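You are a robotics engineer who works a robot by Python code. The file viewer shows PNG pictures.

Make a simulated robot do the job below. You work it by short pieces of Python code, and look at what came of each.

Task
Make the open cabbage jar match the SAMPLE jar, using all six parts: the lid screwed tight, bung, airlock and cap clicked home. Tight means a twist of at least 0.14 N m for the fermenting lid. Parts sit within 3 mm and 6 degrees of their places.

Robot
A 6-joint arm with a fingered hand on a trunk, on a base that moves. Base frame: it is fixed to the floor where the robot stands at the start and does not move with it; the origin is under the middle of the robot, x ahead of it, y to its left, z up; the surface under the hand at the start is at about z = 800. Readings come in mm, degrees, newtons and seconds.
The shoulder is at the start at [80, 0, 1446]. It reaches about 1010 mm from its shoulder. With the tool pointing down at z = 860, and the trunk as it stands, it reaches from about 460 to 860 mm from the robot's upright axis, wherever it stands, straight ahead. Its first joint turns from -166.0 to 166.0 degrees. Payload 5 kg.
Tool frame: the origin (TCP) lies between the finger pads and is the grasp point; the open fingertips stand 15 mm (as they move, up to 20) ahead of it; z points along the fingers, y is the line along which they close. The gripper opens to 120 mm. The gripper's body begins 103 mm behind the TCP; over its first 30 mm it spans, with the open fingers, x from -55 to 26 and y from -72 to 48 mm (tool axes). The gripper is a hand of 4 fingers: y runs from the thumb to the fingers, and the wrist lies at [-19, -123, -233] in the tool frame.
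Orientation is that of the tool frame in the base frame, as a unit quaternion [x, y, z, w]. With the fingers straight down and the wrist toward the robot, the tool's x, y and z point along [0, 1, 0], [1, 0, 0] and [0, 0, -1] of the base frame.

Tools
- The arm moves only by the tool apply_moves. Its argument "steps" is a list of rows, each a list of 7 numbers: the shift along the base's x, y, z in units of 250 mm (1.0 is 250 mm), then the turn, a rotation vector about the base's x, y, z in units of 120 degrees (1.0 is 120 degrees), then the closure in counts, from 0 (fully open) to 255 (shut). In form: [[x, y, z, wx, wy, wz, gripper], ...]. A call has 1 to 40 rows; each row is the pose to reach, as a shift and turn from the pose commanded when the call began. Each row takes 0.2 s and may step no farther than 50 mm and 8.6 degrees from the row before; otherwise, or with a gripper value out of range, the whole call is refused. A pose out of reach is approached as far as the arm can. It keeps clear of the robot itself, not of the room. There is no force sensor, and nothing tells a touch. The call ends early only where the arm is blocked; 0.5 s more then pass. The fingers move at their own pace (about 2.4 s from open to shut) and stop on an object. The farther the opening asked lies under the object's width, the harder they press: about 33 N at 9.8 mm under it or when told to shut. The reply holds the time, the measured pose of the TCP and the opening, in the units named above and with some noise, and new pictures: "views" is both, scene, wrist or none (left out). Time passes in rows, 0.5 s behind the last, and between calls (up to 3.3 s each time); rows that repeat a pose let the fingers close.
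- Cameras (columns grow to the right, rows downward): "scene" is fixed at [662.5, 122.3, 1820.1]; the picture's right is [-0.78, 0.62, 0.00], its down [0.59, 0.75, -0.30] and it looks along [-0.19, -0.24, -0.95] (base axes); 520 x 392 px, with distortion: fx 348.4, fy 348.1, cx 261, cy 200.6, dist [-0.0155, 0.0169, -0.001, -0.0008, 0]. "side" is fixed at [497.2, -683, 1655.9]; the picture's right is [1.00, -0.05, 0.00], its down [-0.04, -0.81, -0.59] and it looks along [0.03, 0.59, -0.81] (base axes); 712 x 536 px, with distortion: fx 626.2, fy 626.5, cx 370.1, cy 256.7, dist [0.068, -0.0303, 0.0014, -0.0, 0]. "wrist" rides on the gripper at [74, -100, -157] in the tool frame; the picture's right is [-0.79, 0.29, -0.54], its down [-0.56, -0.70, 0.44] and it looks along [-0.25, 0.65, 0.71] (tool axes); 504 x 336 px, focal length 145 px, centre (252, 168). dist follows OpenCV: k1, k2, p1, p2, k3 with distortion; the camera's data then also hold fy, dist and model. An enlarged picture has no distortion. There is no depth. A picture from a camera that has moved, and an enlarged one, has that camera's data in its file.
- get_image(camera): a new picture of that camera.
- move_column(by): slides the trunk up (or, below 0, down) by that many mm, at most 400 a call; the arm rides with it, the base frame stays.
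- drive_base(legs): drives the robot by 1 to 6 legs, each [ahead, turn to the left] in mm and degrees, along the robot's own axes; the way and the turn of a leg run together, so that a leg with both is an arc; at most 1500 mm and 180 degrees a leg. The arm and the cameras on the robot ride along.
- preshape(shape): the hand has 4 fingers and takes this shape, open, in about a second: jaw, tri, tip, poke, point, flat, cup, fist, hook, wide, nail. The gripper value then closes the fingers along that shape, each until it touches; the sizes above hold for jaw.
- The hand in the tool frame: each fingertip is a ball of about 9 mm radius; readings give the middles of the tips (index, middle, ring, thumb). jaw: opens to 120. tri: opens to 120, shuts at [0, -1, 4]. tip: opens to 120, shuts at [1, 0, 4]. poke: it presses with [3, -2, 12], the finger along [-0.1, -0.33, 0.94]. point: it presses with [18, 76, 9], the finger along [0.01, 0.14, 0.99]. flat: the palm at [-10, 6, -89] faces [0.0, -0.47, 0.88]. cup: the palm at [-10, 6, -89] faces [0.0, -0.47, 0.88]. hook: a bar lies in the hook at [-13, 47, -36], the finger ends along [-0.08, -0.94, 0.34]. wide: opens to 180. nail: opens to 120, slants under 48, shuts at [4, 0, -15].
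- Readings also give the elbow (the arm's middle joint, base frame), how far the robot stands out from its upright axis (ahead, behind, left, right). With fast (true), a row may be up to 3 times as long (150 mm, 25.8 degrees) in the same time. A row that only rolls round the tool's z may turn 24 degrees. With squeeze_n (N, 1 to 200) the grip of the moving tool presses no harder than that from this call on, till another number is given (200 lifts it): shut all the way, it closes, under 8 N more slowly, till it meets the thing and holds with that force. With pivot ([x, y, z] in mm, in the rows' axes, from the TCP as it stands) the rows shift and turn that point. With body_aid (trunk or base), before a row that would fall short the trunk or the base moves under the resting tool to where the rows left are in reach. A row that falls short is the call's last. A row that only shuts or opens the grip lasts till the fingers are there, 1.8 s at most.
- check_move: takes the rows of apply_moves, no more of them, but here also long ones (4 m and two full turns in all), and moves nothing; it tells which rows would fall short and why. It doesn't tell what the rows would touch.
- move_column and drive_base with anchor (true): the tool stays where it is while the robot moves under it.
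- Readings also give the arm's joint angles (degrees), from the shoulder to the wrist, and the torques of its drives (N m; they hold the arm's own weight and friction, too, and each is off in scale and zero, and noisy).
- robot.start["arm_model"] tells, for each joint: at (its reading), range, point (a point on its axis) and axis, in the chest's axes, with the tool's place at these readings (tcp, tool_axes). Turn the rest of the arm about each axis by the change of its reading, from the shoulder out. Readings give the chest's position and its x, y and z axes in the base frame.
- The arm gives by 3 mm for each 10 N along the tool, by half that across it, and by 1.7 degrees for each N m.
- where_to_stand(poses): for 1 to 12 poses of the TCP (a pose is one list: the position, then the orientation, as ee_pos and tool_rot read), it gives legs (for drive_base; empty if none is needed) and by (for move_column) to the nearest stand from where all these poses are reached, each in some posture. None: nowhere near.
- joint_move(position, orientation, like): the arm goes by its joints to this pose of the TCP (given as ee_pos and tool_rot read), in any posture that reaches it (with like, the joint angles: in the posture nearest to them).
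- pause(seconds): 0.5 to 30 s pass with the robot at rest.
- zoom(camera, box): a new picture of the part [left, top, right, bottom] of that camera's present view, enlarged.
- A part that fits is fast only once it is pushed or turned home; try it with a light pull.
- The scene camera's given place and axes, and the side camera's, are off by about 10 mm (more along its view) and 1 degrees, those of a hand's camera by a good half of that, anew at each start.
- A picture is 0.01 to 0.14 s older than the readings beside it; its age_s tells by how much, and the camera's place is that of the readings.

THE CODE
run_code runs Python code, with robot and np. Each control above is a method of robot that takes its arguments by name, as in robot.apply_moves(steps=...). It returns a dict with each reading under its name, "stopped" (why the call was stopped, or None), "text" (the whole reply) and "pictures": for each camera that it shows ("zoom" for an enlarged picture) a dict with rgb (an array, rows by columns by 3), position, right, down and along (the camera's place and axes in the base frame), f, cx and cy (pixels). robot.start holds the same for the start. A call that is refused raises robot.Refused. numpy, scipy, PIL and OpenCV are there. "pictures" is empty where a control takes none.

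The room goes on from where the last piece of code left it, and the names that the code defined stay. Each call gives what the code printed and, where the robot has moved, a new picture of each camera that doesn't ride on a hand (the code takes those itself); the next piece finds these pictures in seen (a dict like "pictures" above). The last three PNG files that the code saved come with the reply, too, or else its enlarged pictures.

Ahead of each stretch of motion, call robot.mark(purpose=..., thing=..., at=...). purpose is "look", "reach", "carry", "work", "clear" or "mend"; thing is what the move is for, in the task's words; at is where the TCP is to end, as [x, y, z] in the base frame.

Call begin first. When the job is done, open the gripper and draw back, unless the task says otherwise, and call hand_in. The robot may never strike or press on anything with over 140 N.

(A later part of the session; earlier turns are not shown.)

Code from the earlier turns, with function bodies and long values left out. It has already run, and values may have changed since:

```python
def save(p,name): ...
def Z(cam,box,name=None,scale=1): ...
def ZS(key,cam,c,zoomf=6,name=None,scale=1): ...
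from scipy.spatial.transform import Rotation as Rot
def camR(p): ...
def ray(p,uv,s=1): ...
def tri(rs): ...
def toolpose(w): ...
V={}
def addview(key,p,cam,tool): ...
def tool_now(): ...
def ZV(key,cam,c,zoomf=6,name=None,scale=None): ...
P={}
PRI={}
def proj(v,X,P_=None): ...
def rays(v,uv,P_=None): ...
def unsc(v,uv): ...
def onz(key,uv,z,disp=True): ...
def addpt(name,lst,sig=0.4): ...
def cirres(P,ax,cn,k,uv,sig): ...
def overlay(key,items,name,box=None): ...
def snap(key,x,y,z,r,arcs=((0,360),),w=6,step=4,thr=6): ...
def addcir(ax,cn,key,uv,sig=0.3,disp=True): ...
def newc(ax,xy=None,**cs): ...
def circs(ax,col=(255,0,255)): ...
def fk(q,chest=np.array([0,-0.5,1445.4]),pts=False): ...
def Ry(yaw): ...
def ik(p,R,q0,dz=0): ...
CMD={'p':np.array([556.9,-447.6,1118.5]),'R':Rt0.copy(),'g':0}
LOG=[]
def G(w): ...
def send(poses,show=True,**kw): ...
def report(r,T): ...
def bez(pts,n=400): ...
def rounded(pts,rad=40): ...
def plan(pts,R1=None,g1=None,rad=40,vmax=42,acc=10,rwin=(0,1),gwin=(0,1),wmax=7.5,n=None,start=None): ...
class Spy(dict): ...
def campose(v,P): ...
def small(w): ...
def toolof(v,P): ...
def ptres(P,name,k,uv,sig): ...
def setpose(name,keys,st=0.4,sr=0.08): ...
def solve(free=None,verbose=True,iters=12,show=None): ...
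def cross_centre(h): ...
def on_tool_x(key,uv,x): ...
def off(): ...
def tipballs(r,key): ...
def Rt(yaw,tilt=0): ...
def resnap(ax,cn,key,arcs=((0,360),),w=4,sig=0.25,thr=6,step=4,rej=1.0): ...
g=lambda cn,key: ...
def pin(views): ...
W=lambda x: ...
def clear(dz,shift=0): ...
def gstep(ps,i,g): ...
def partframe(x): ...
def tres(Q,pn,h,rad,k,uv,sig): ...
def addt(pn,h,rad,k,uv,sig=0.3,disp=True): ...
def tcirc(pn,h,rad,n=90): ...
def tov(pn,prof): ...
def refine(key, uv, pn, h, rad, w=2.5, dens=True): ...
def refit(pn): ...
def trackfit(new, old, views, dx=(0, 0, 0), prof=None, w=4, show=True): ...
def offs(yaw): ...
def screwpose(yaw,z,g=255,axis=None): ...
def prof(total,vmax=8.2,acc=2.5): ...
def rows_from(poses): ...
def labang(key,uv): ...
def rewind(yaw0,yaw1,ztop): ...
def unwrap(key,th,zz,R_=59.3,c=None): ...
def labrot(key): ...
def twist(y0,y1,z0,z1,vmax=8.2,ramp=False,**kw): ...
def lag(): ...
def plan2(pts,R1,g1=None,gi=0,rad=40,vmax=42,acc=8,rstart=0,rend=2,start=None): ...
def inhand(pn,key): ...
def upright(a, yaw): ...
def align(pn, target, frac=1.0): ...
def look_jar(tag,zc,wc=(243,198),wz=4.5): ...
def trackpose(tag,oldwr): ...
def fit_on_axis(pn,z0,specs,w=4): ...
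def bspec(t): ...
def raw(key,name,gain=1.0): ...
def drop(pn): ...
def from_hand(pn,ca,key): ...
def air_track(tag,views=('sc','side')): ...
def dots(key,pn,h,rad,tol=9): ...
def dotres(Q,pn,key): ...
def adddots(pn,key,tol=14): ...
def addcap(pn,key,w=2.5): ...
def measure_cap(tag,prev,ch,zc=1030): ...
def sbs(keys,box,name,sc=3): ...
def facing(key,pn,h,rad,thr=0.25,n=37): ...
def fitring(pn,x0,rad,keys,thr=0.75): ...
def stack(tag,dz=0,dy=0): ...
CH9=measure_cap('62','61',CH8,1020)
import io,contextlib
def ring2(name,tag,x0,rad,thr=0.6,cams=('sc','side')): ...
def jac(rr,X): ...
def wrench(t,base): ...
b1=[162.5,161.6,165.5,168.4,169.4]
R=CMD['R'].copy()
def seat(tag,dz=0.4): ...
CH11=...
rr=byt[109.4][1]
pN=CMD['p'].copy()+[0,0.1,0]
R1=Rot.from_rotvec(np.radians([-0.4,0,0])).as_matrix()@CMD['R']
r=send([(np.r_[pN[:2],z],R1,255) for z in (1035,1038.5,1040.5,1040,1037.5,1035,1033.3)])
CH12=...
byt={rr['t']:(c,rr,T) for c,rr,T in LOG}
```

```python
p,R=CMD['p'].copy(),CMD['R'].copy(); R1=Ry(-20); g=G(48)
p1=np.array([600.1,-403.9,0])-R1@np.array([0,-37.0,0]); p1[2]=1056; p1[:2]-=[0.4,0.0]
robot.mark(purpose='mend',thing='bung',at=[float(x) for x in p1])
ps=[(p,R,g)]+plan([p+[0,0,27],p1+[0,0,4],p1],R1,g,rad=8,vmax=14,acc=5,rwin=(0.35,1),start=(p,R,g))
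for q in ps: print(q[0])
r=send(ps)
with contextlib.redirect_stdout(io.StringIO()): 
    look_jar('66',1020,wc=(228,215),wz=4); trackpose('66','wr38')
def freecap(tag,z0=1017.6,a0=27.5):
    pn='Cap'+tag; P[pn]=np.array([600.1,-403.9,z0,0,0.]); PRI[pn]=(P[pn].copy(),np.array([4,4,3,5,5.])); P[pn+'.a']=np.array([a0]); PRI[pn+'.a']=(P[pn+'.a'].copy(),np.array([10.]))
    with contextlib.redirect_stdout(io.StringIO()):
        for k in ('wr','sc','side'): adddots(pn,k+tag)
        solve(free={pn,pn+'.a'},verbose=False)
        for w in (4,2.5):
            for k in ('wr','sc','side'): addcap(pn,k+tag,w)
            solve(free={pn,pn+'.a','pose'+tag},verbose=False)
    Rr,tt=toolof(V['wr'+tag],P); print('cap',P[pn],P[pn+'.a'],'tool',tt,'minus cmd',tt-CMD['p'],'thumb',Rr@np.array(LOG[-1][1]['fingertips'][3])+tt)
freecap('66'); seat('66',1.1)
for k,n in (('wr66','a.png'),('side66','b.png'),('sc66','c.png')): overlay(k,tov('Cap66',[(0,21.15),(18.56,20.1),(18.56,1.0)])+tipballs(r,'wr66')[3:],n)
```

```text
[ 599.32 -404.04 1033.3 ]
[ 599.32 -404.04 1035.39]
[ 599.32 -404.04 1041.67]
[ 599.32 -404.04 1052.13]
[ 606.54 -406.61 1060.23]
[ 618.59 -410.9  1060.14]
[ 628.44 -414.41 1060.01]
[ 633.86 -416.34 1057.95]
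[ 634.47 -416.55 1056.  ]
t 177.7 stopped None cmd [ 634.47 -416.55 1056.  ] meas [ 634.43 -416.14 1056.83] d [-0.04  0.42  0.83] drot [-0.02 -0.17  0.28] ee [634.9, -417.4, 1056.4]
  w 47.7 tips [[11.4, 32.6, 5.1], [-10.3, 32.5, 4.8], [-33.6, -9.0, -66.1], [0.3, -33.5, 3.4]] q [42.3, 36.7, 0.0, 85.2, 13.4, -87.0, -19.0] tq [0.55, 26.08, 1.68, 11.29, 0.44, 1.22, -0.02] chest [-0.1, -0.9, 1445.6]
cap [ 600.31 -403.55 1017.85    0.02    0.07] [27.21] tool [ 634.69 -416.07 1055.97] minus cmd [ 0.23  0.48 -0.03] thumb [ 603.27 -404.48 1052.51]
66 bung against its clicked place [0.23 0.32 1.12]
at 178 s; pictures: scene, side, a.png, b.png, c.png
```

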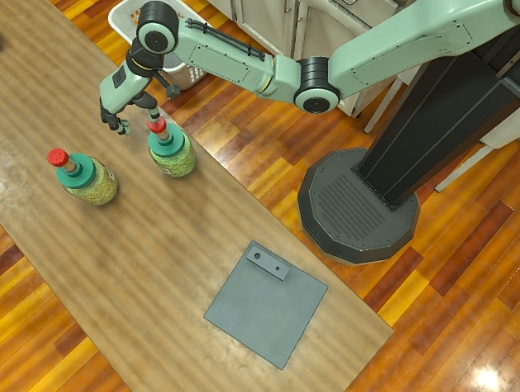

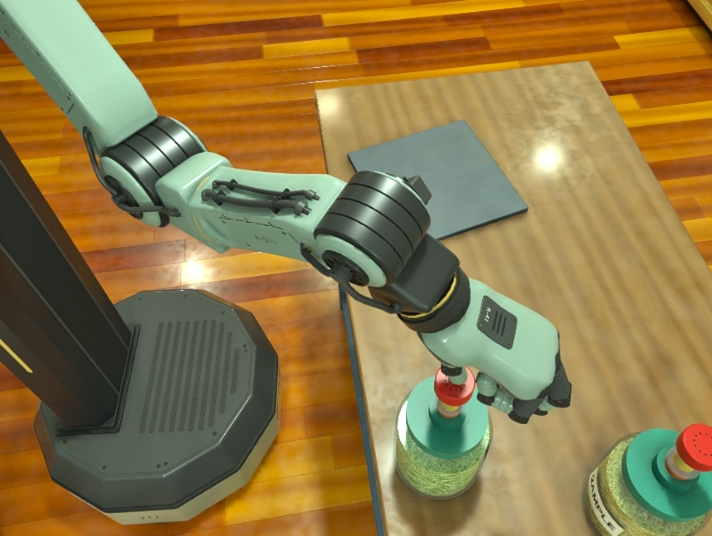

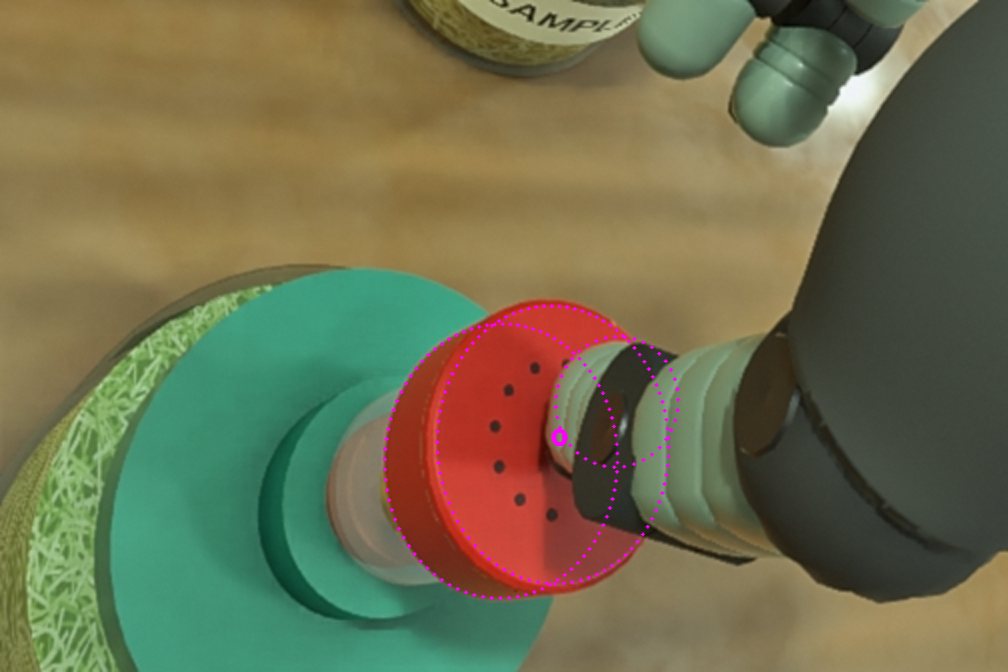

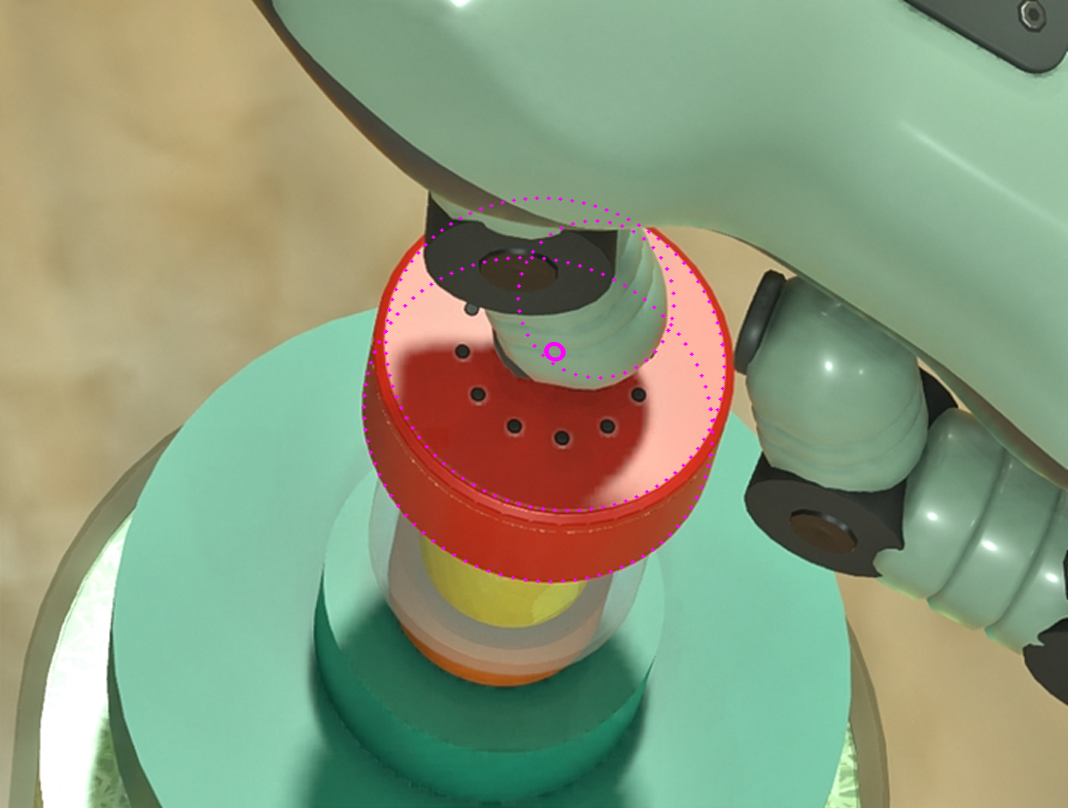

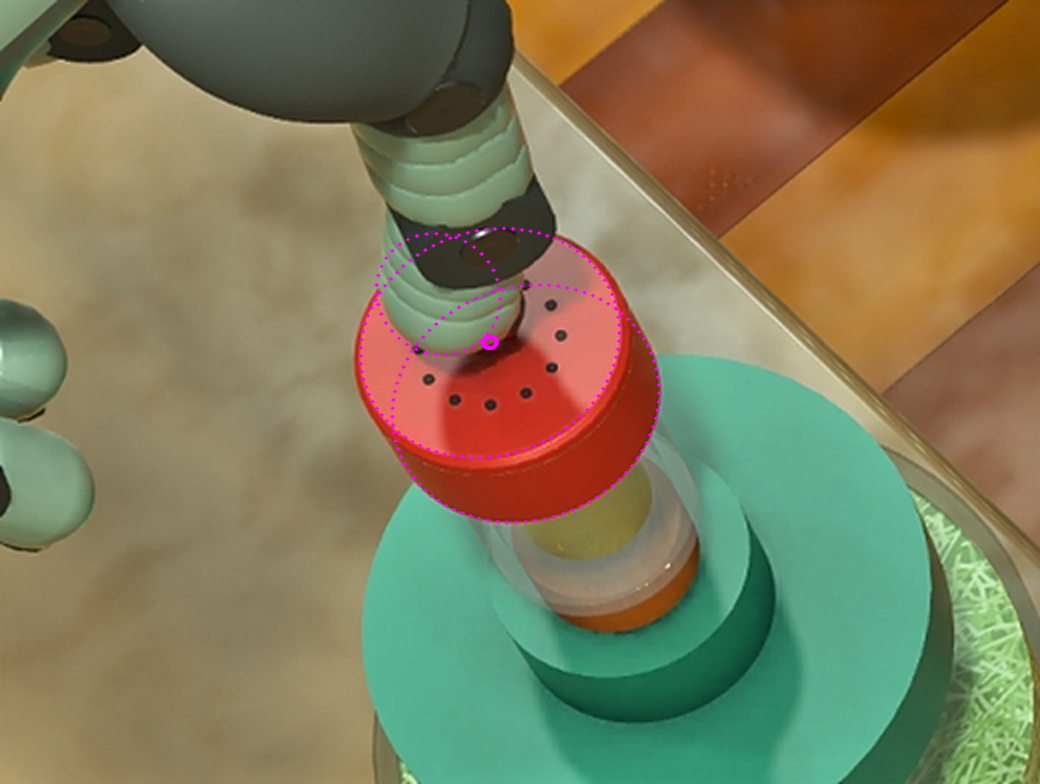

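```python
pN=CMD['p'].copy(); R=CMD['R'].copy(); g=CMD['g']
robot.mark(purpose='mend',thing='bung',at=[float(pN[0]),float(pN[1]),1049.0])
r=send([(np.r_[pN[:2],z],R,g) for z in (1053.5,1051,1049,1047)])
def look_free(tag,z0=1017.3,dz=0.6):
    global byt
    with contextlib.redirect_stdout(io.StringIO()): look_jar(tag,1020,wc=(228,215),wz=4); trackpose(tag,'wr38')
    freecap(tag,z0); seat(tag,dz)
    byt={rr['t']:(c,rr,T) for c,rr,T in LOG}; print('load',wrench(LOG[-1][1]['t'],[177.7])[0])
    for k,n in (('side'+tag,'b.png'),('sc'+tag,'c.png')): overlay(k,tov('Cap'+tag,[(0,21.15),(18.56,1.0)])+tov('Bg2_'+tag,[(0,14.1)]),n)
look_free('67')
```

```text
t 178.8 stopped None cmd [ 634.47 -416.55 1047.  ] meas [ 635.4  -416.31 1051.67] d [0.93 0.25 4.67] drot [-0.12 -0.13  0.22] ee [634.2, -416.8, 1050.0]
  w 48.5 tips [[11.4, 32.6, 5.1], [-10.3, 32.5, 4.8], [-33.6, -9.0, -66.1], [0.3, -33.5, 3.4]] q [42.3, 36.4, 0.0, 84.5, 13.4, -86.0, -19.2] tq [0.19, 23.13, 1.85, 8.94, 0.07, 0.75, -0.12] chest [-0.8, -0.3, 1445.7]
cap [ 600.42 -403.6  1016.42   -0.03   -0.1 ] [27.15] tool [ 634.96 -416.22 1050.54] minus cmd [0.49 0.33 3.54] thumb [ 603.54 -404.61 1047.05]
67 bung against its clicked place [ 0.23  0.26 -0.19]
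load [ 0.55 -0.09 -4.86 -0.02  0.33 -0.02]
at 179 s; pictures: scene, side, b.png, c.png
```

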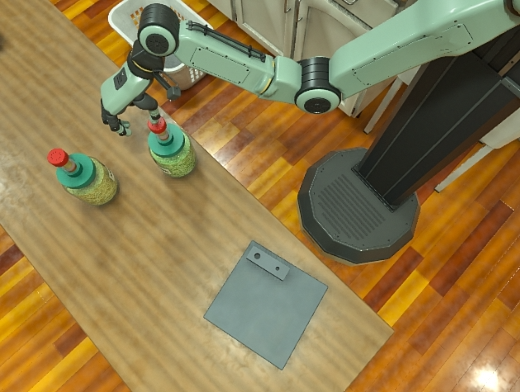

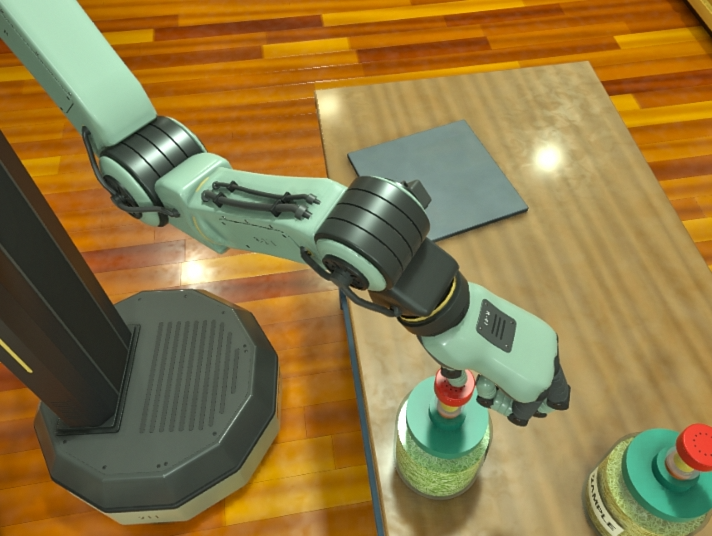

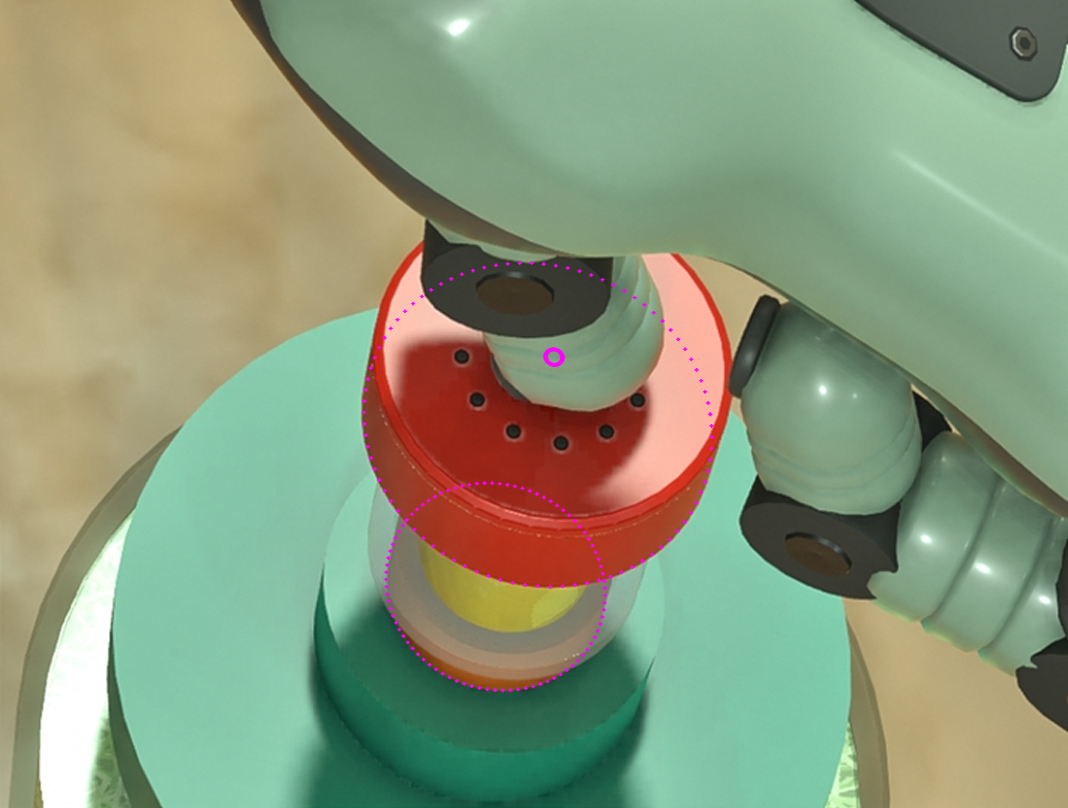

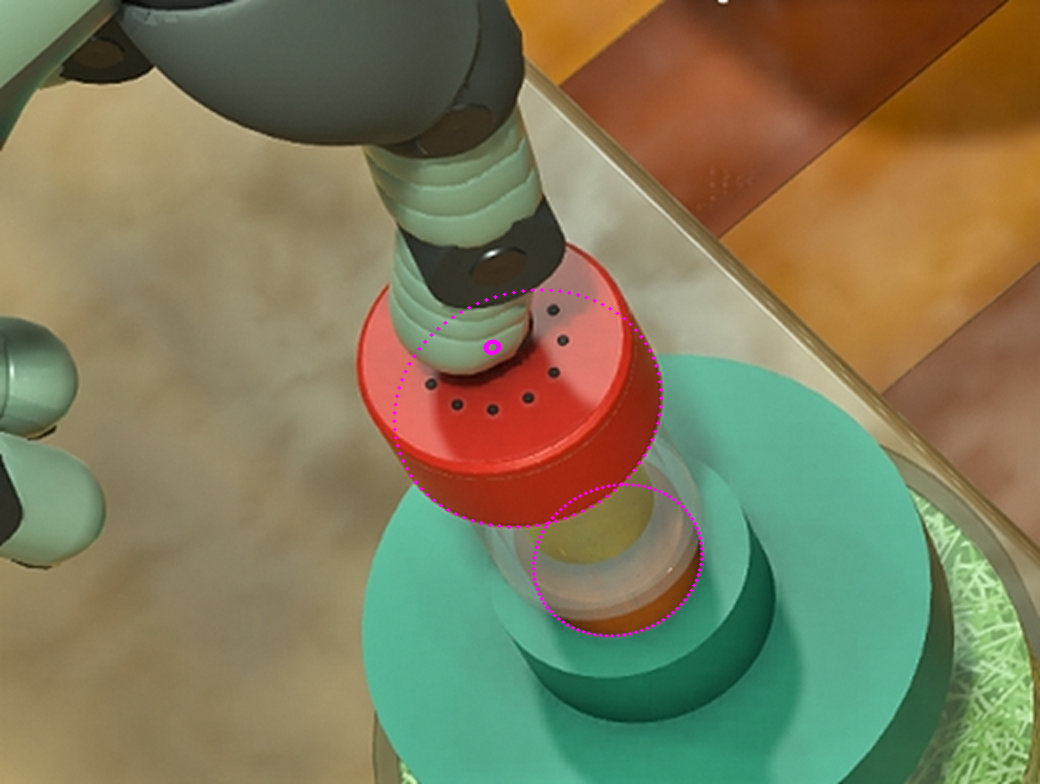

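```python
r=send([(np.r_[pN[:2],z],R,g) for z in (1045,1043)])
look_free('68',1016.4,0)
```

```text
t 179.5 stopped None cmd [ 634.47 -416.55 1043.  ] meas [ 632.86 -417.1  1050.06] d [-1.61 -0.54  7.06] drot [0.08 0.25 0.1 ] ee [633.6, -418.4, 1049.9]
  w 48.2 tips [[11.4, 32.6, 5.1], [-10.3, 32.5, 4.8], [-33.6, -9.0, -66.1], [-0.4, -33.6, 3.4]] q [42.3, 36.7, 0.0, 84.0, 13.3, -86.2, -19.2] tq [0.15, 19.14, 1.95, 6.43, -0.23, 0.3, -0.11] chest [-1.6, 1.3, 1445.7]
cap [ 600.4  -403.59 1016.35   -0.07   -0.08] [27.18] tool [ 634.17 -416.8  1049.63] minus cmd [-0.3  -0.25  6.63] thumb [ 602.42 -405.74 1046.37]
68 bung against its clicked place [ 0.24  0.26 -0.18]
load [  0.87  -0.3  -11.09   0.06   0.4   -0.07]
at 180 s; pictures: scene, side, b.png, c.png
```

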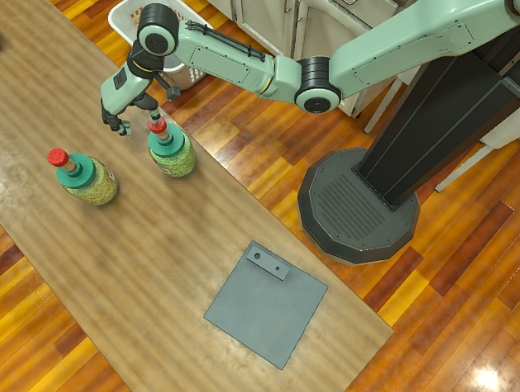

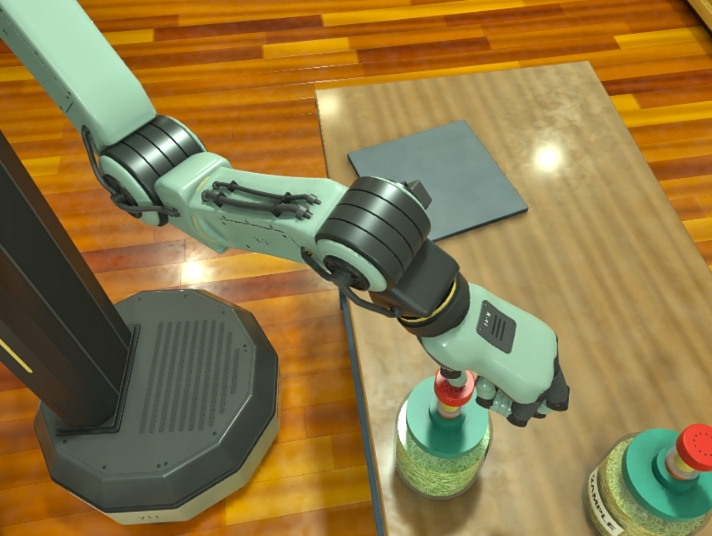

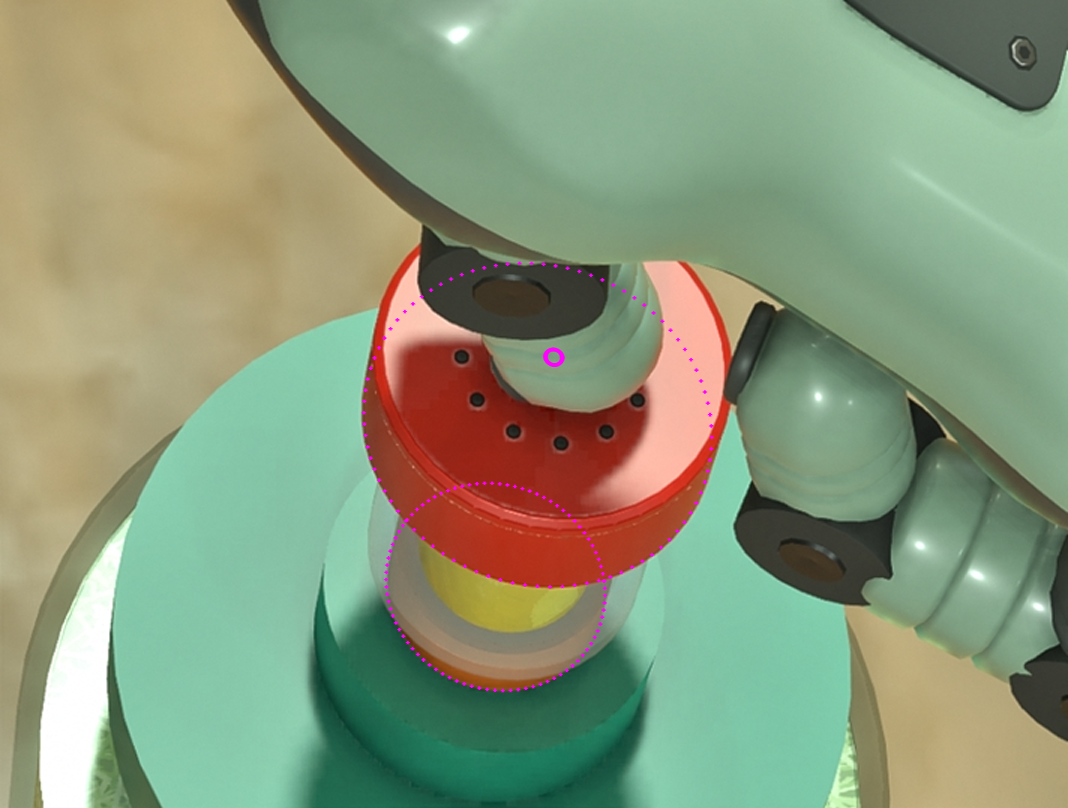

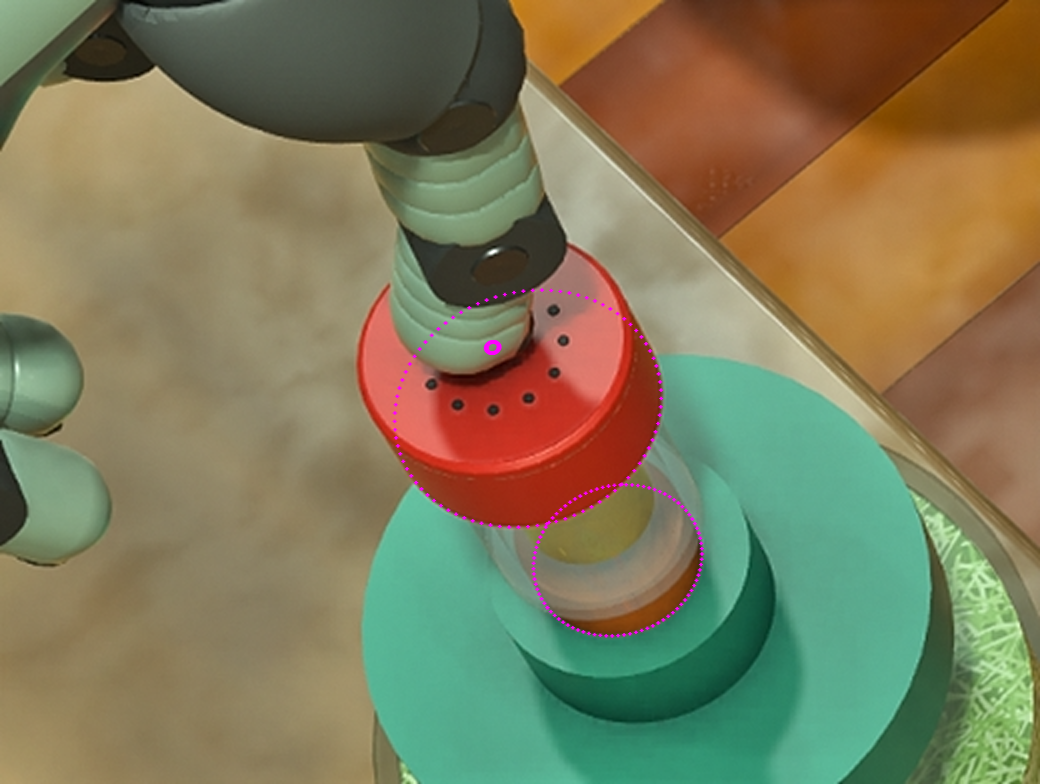

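```python
r=send([(np.r_[pN[:2]+[0.4,-0.4],z],R,g) for z in (1040,1037)])
look_free('69',1016.4,0)
```

```text
t 180.3 stopped None cmd [ 634.87 -416.95 1037.  ] meas [ 635.25 -416.12 1049.6 ] d [ 0.38  0.83 12.6 ] drot [0.27 0.43 0.16] ee [633.7, -418.4, 1049.4]
  w 48.8 tips [[11.4, 32.6, 5.1], [-10.3, 32.5, 4.8], [-33.6, -9.0, -66.1], [-0.4, -33.6, 3.4]] q [42.2, 37.0, 0.0, 83.4, 13.1, -86.1, -19.2] tq [0.6, 12.68, 1.44, 2.39, -0.75, -0.21, -0.37] chest [-2.2, 1.5, 1445.9]
cap [ 600.39 -403.56 1016.35   -0.14   -0.11] [27.21] tool [ 634.33 -416.78 1048.99] minus cmd [-0.53  0.17 11.99] thumb [ 602.56 -405.75 1045.9 ]
69 bung against its clicked place [ 0.24  0.24 -0.19]
load [  1.13  -1.22 -21.61   0.09   0.36   0.  ]
at 180 s; pictures: scene, side, b.png, c.png
```

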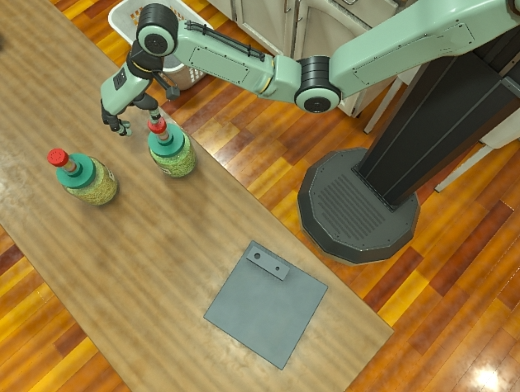

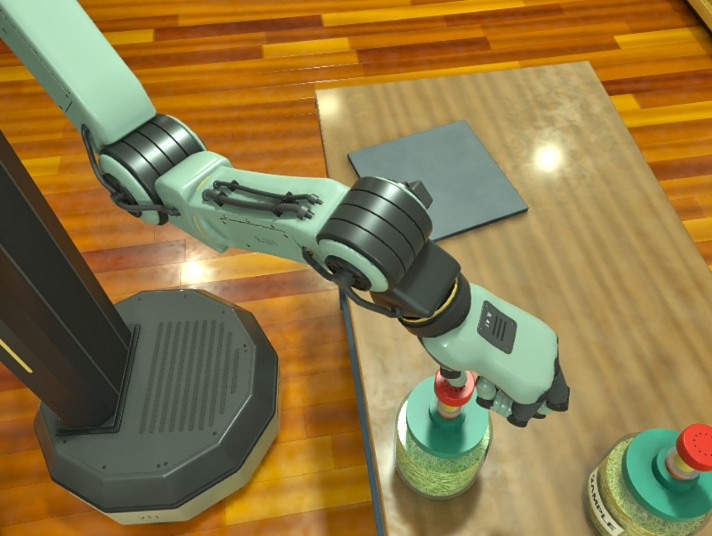

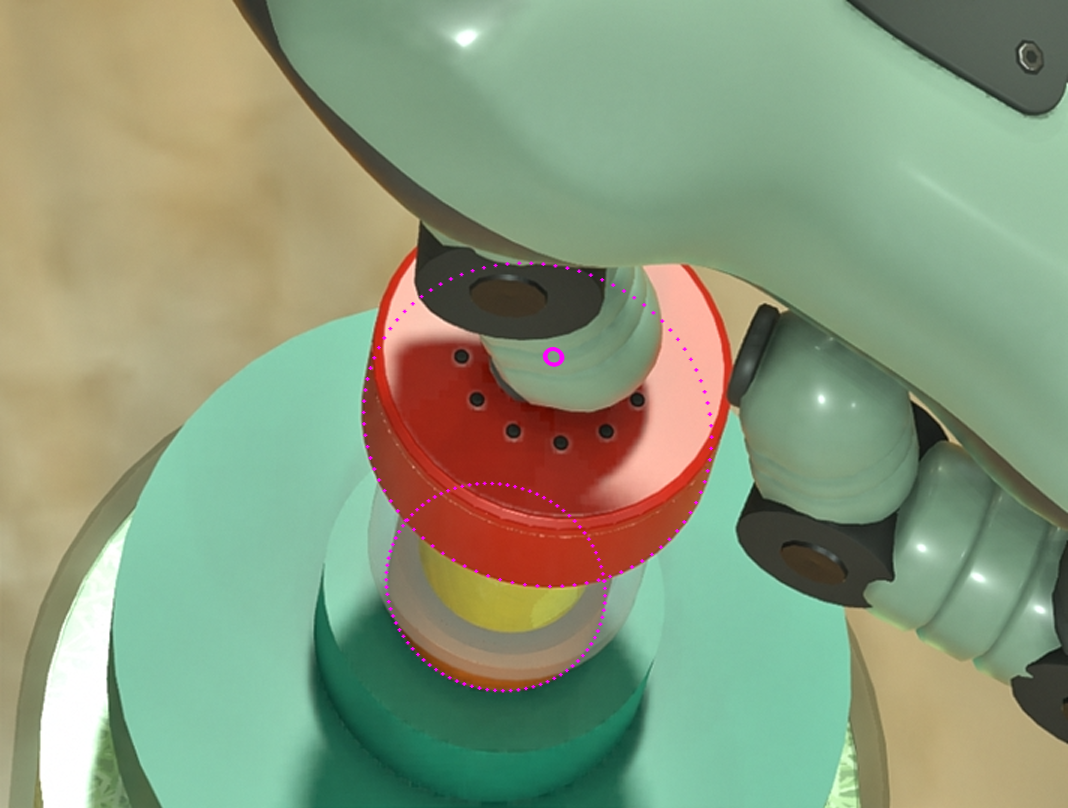

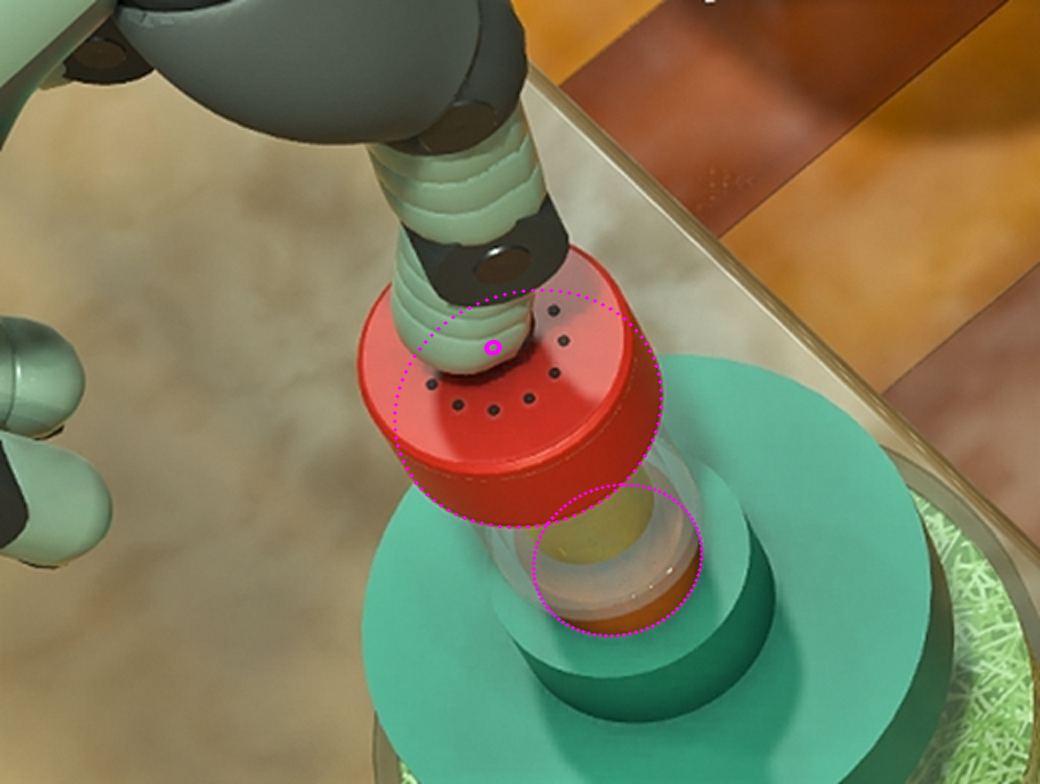

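```python
r=send([(np.r_[pN[:2],z],R,g) for z in (1041,1046,1051,1055,1058)])
look_free('70',1017,0.5)
```

```text
t 181.7 stopped None cmd [ 634.47 -416.55 1058.  ] meas [ 634.18 -418.19 1057.31] d [-0.28 -1.64 -0.69] drot [-0.1  -0.1   0.19] ee [633.5, -416.3, 1058.0]
  w 46.5 tips [[11.4, 32.6, 5.1], [-10.3, 32.5, 4.8], [-33.6, -9.0, -66.1], [-0.6, -33.4, 3.9]] q [42.4, 36.8, 0.0, 85.3, 13.4, -87.1, -19.0] tq [0.44, 26.04, 1.47, 10.78, 0.49, 1.11, -0.08] chest [0.8, 0.7, 1445.9]
cap [ 600.37 -403.57 1016.48    0.08   -0.03] [27.16] tool [ 634.14 -416.78 1057.14] minus cmd [-0.33 -0.23 -0.86] thumb [ 602.51 -406.04 1053.19]
70 bung against its clicked place [ 0.23  0.24 -0.19]
load [ 0.15  0.08 -0.26  0.02  0.1   0.06]
at 182 s; pictures: scene, side, b.png, c.png
```

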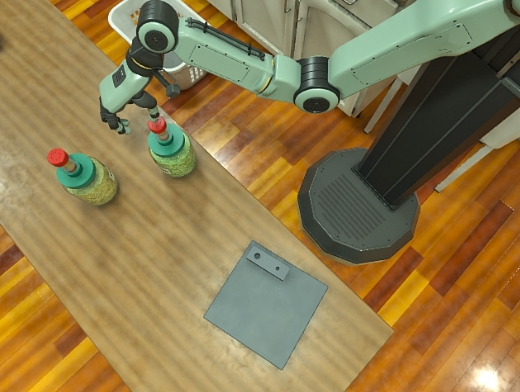

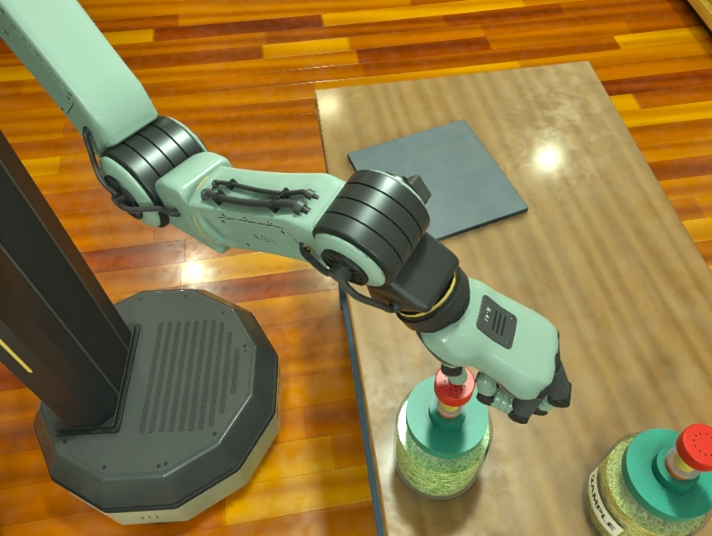

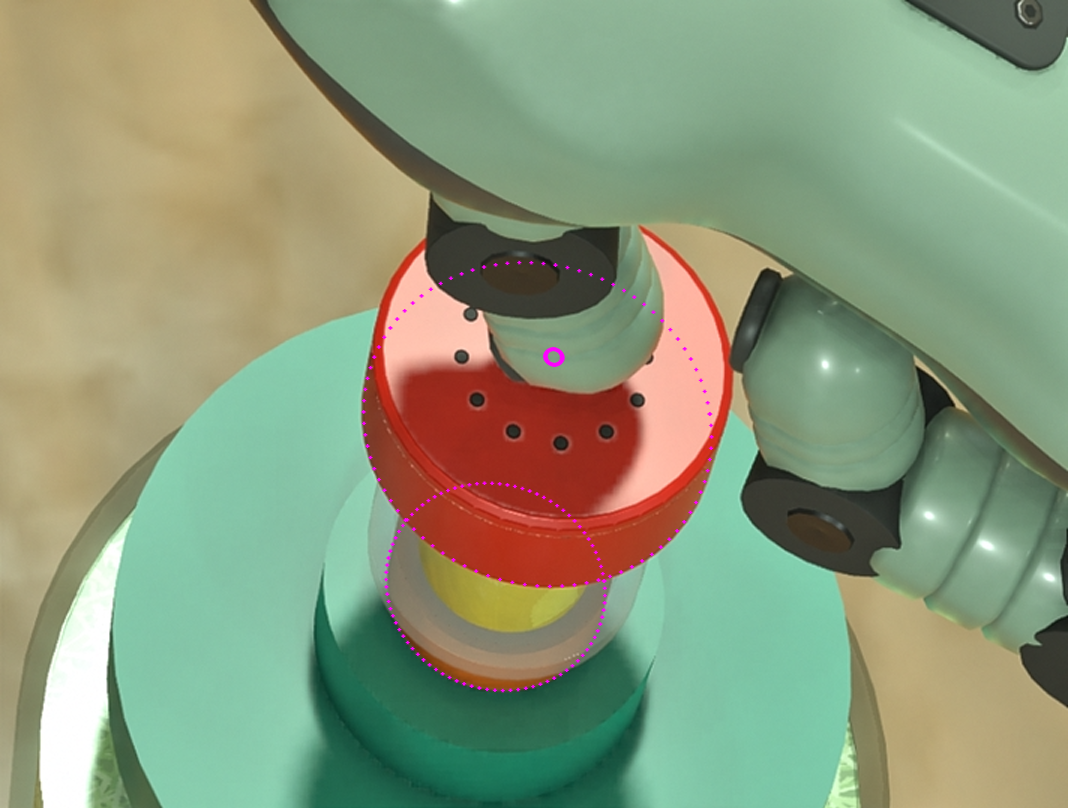

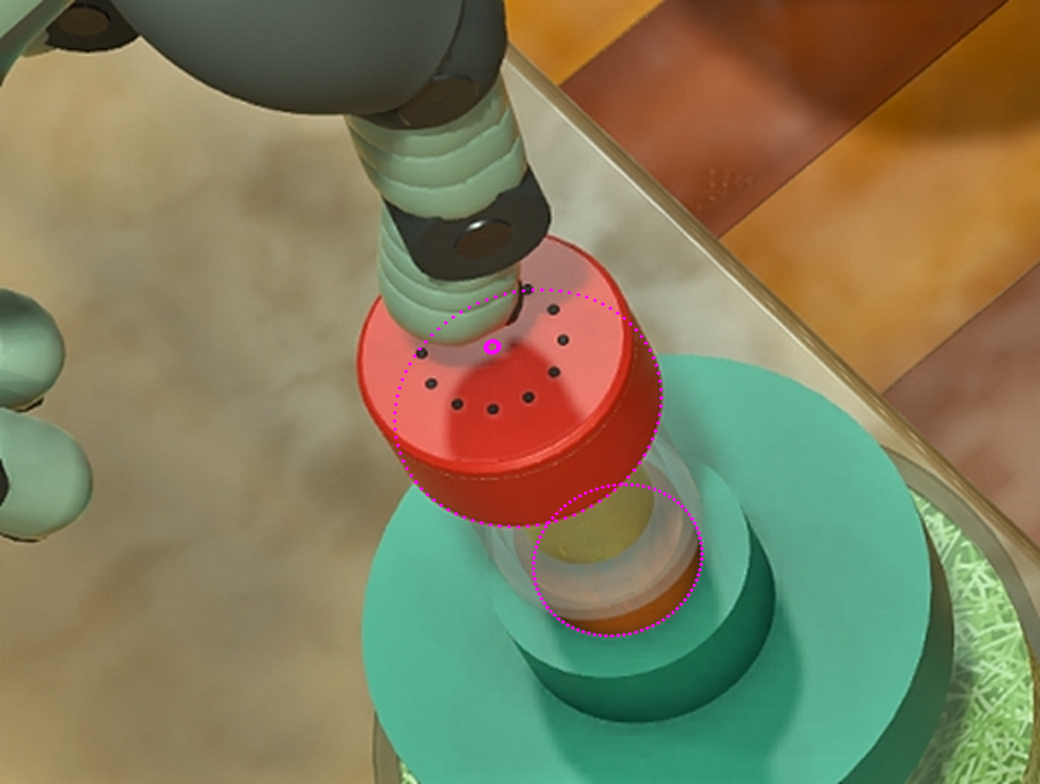

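```python
Rg=Rt(-20,1.3); g=G(56)
pga=np.array([600.37,-403.57,1027.5])-Rg@np.array([0,0.3,4.0]); p1=pga-np.array([0.2,0.0,0.0])
robot.mark(purpose='mend',thing='bung',at=[float(x) for x in p1])
ps=plan([np.r_[p1[:2],1059],p1],Rg,g,rad=8,vmax=14,acc=5,rwin=(0,0.6),start=(CMD['p'],CMD['R'],g))
for q in ps: print(q[0])
r=send(ps)
with contextlib.redirect_stdout(io.StringIO()): look_jar('71',1020,wc=(228,203),wz=4); trackpose('71','wr38')
freecap('71',1016.5); seat('71',0)
print(inhand('Cap71','wr71'))
for k,n in (('wr71','a.png'),('sc71','c.png')): overlay(k,tov('Cap71',[(0,21.15),(18.56,1.0)]),n)
```

```text
[ 632.58 -415.84 1058.05]
[ 626.91 -413.7  1058.22]
[ 617.47 -410.12 1058.49]
[ 605.73 -405.68 1058.73]
[ 599.8  -403.44 1049.67]
[ 599.8  -403.44 1039.57]
[ 599.8  -403.44 1033.51]
[ 599.8  -403.44 1031.49]
t 183.6 stopped None cmd [ 599.8  -403.44 1031.49] meas [ 600.2  -402.88 1030.87] d [ 0.4   0.55 -0.63] drot [0.14 0.15 0.24] ee [598.8, -404.2, 1031.9]
  w 55.5 tips [[11.7, 37.1, 5.0], [-11.5, 36.9, 5.1], [-33.6, -9.0, -66.1], [-0.9, -37.6, 2.9]] q [44.0, 30.1, 0.0, 92.2, 14.8, -86.8, -20.2] tq [0.39, 23.52, 1.71, 11.16, 0.45, 1.24, 0.03] chest [0.7, 0.8, 1445.9]
cap [ 600.33 -403.68 1016.39   -0.03   -0.02] [27.2] tool [ 599.9  -403.09 1030.76] minus cmd [ 0.1   0.35 -0.73] thumb [ 564.28 -391.22 1027.09]
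71 bung against its clicked place [ 0.23  0.24 -0.2 ]
(array([-0.42,  0.32, 14.39]), array([ 0.  ,  0.02, -1.  ]))
at 184 s; pictures: scene, side, a.png, c.png
```

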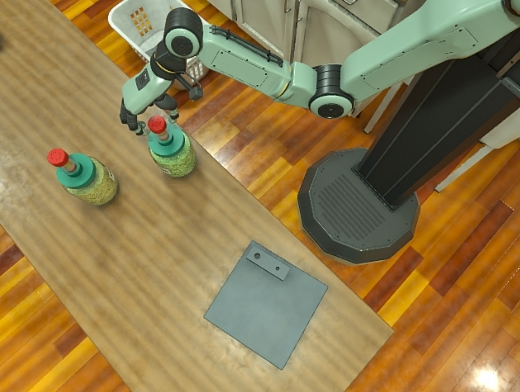

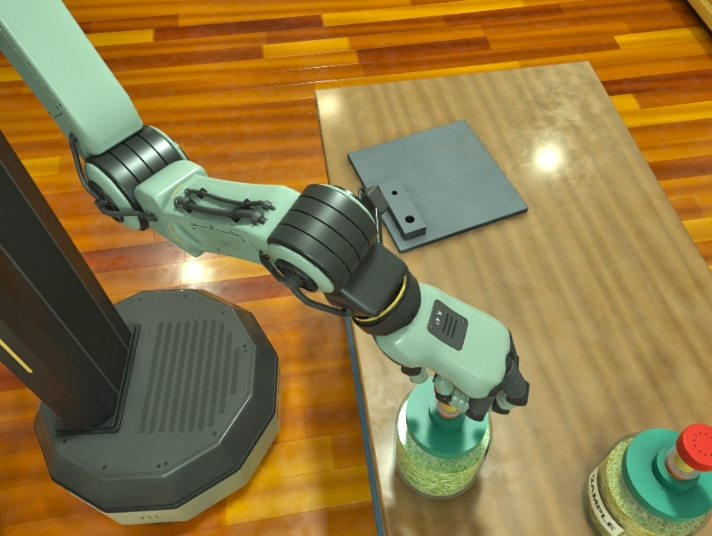

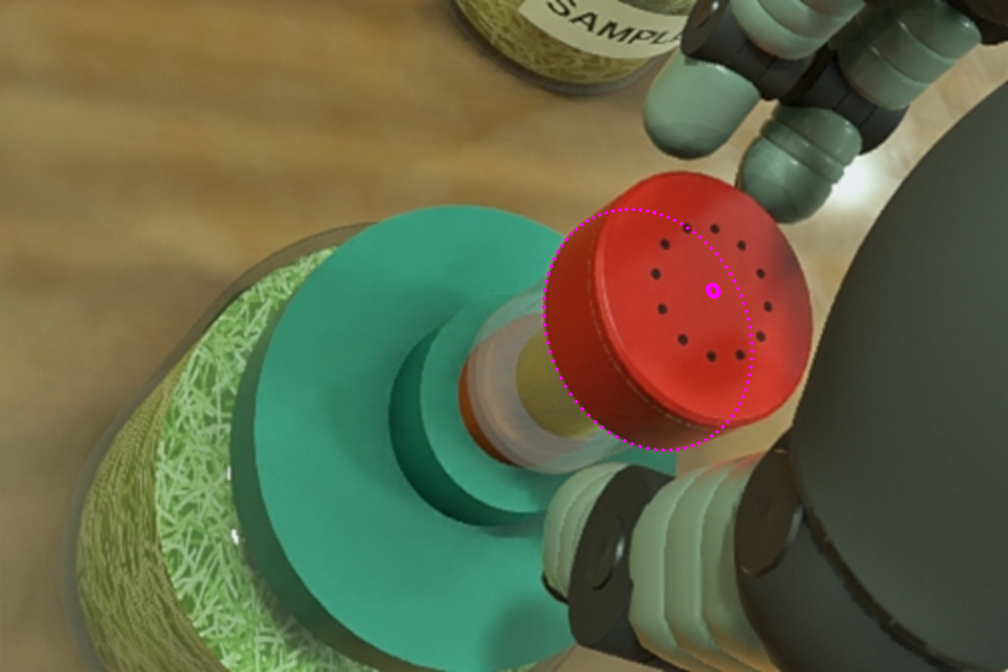

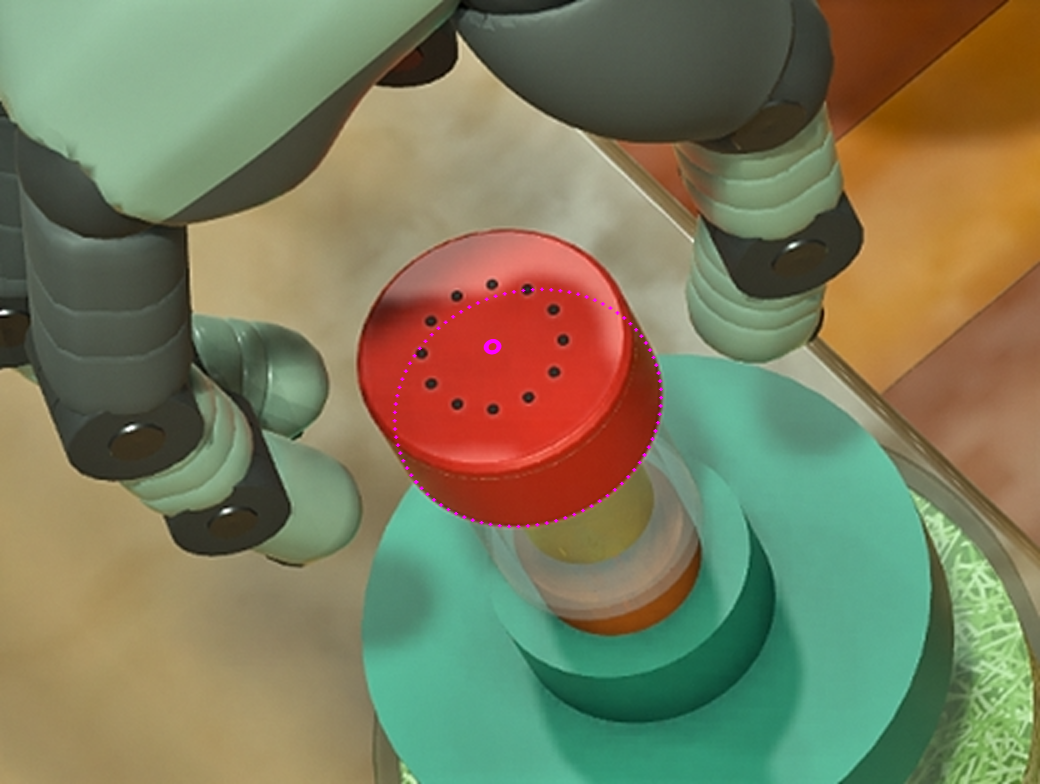

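```python
p,R=CMD['p'].copy(),CMD['R'].copy()
r=send([(p,R,G(45)),(p,R,255),(p,R,255),(p+[0,0,1.0],R,255),(p+[0,0,1.6],R,255)],squeeze_n=10)
def look_held(tag,ch,dz=0.4,zc=1020):
    global byt
    with contextlib.redirect_stdout(io.StringIO()): c=measure_cap(tag,None,ch,zc)
    print('cap',P['Cap'+tag],P['Cap'+tag+'.a'],'in hand',c[0],np.degrees(c[1][:2]),'tool-cmd',toolof(V['wr'+tag],P)[1]-CMD['p'])
    x=P['Cap'+tag]; Rp,cc=partframe(x); b=cc+Rp@np.array([0,0,-50.65]); print('bung by the cap',b-[600.11,-403.92,966.0])
    a=ring2('Boss',tag,[600.13,-403.93,965.6,0,0],22.0); bb=ring2('Bg',tag,[*b,0,0],14.1,0.75); print('bung seen',(bb-[600.11,-403.92,966.0]).round(2),'against boss',(bb-a-[0.01,-0.01,0.40]).round(2))
    byt={rr['t']:(c_,rr,T) for c_,rr,T in LOG}; print('load',wrench(LOG[-1][1]['t'],b1+[183.6])[0])
    for k,n in (('wr'+tag,'a.png'),('sc'+tag,'c.png')): overlay(k,tov('Cap'+tag,[(0,21.15),(18.56,1.0)])+tov('Bg2_'+tag,[(0,14.1)]),n)
    return c
CHa=look_held('72',inhand('Cap71','wr71'))
```

```text
t 186.1 stopped None cmd [ 599.8  -403.44 1033.09] meas [ 600.74 -404.84 1034.27] d [ 0.93 -1.41  1.18] drot [0.11 0.1  0.24] ee [599.7, -402.7, 1033.3]
  w 34.7 tips [[11.9, 26.0, 5.6], [-11.5, 25.5, 5.1], [-33.3, -7.2, -73.9], [0.3, -27.3, 3.9]] q [44.0, 30.2, 0.0, 92.3, 14.8, -86.9, -20.1] tq [0.16, 24.72, 1.71, 11.01, 0.53, 1.13, 0.04] chest [0.7, 0.8, 1445.9]
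cap [ 599.78 -403.82 1018.62    0.25   -0.44] [27.34] in hand [-0.41 -0.45 14.21] [-0.35  0.91] tool-cmd [ 0.25 -0.05 -0.26]
bung by the cap [0.06 0.32 1.97]
bung seen [0.02 0.34 2.02] against boss [0.02 0.36 2.01]
load [ 0.1   0.28  0.98 -0.02  0.24 -0.05]
at 186 s; pictures: scene, side, a.png, c.png
```

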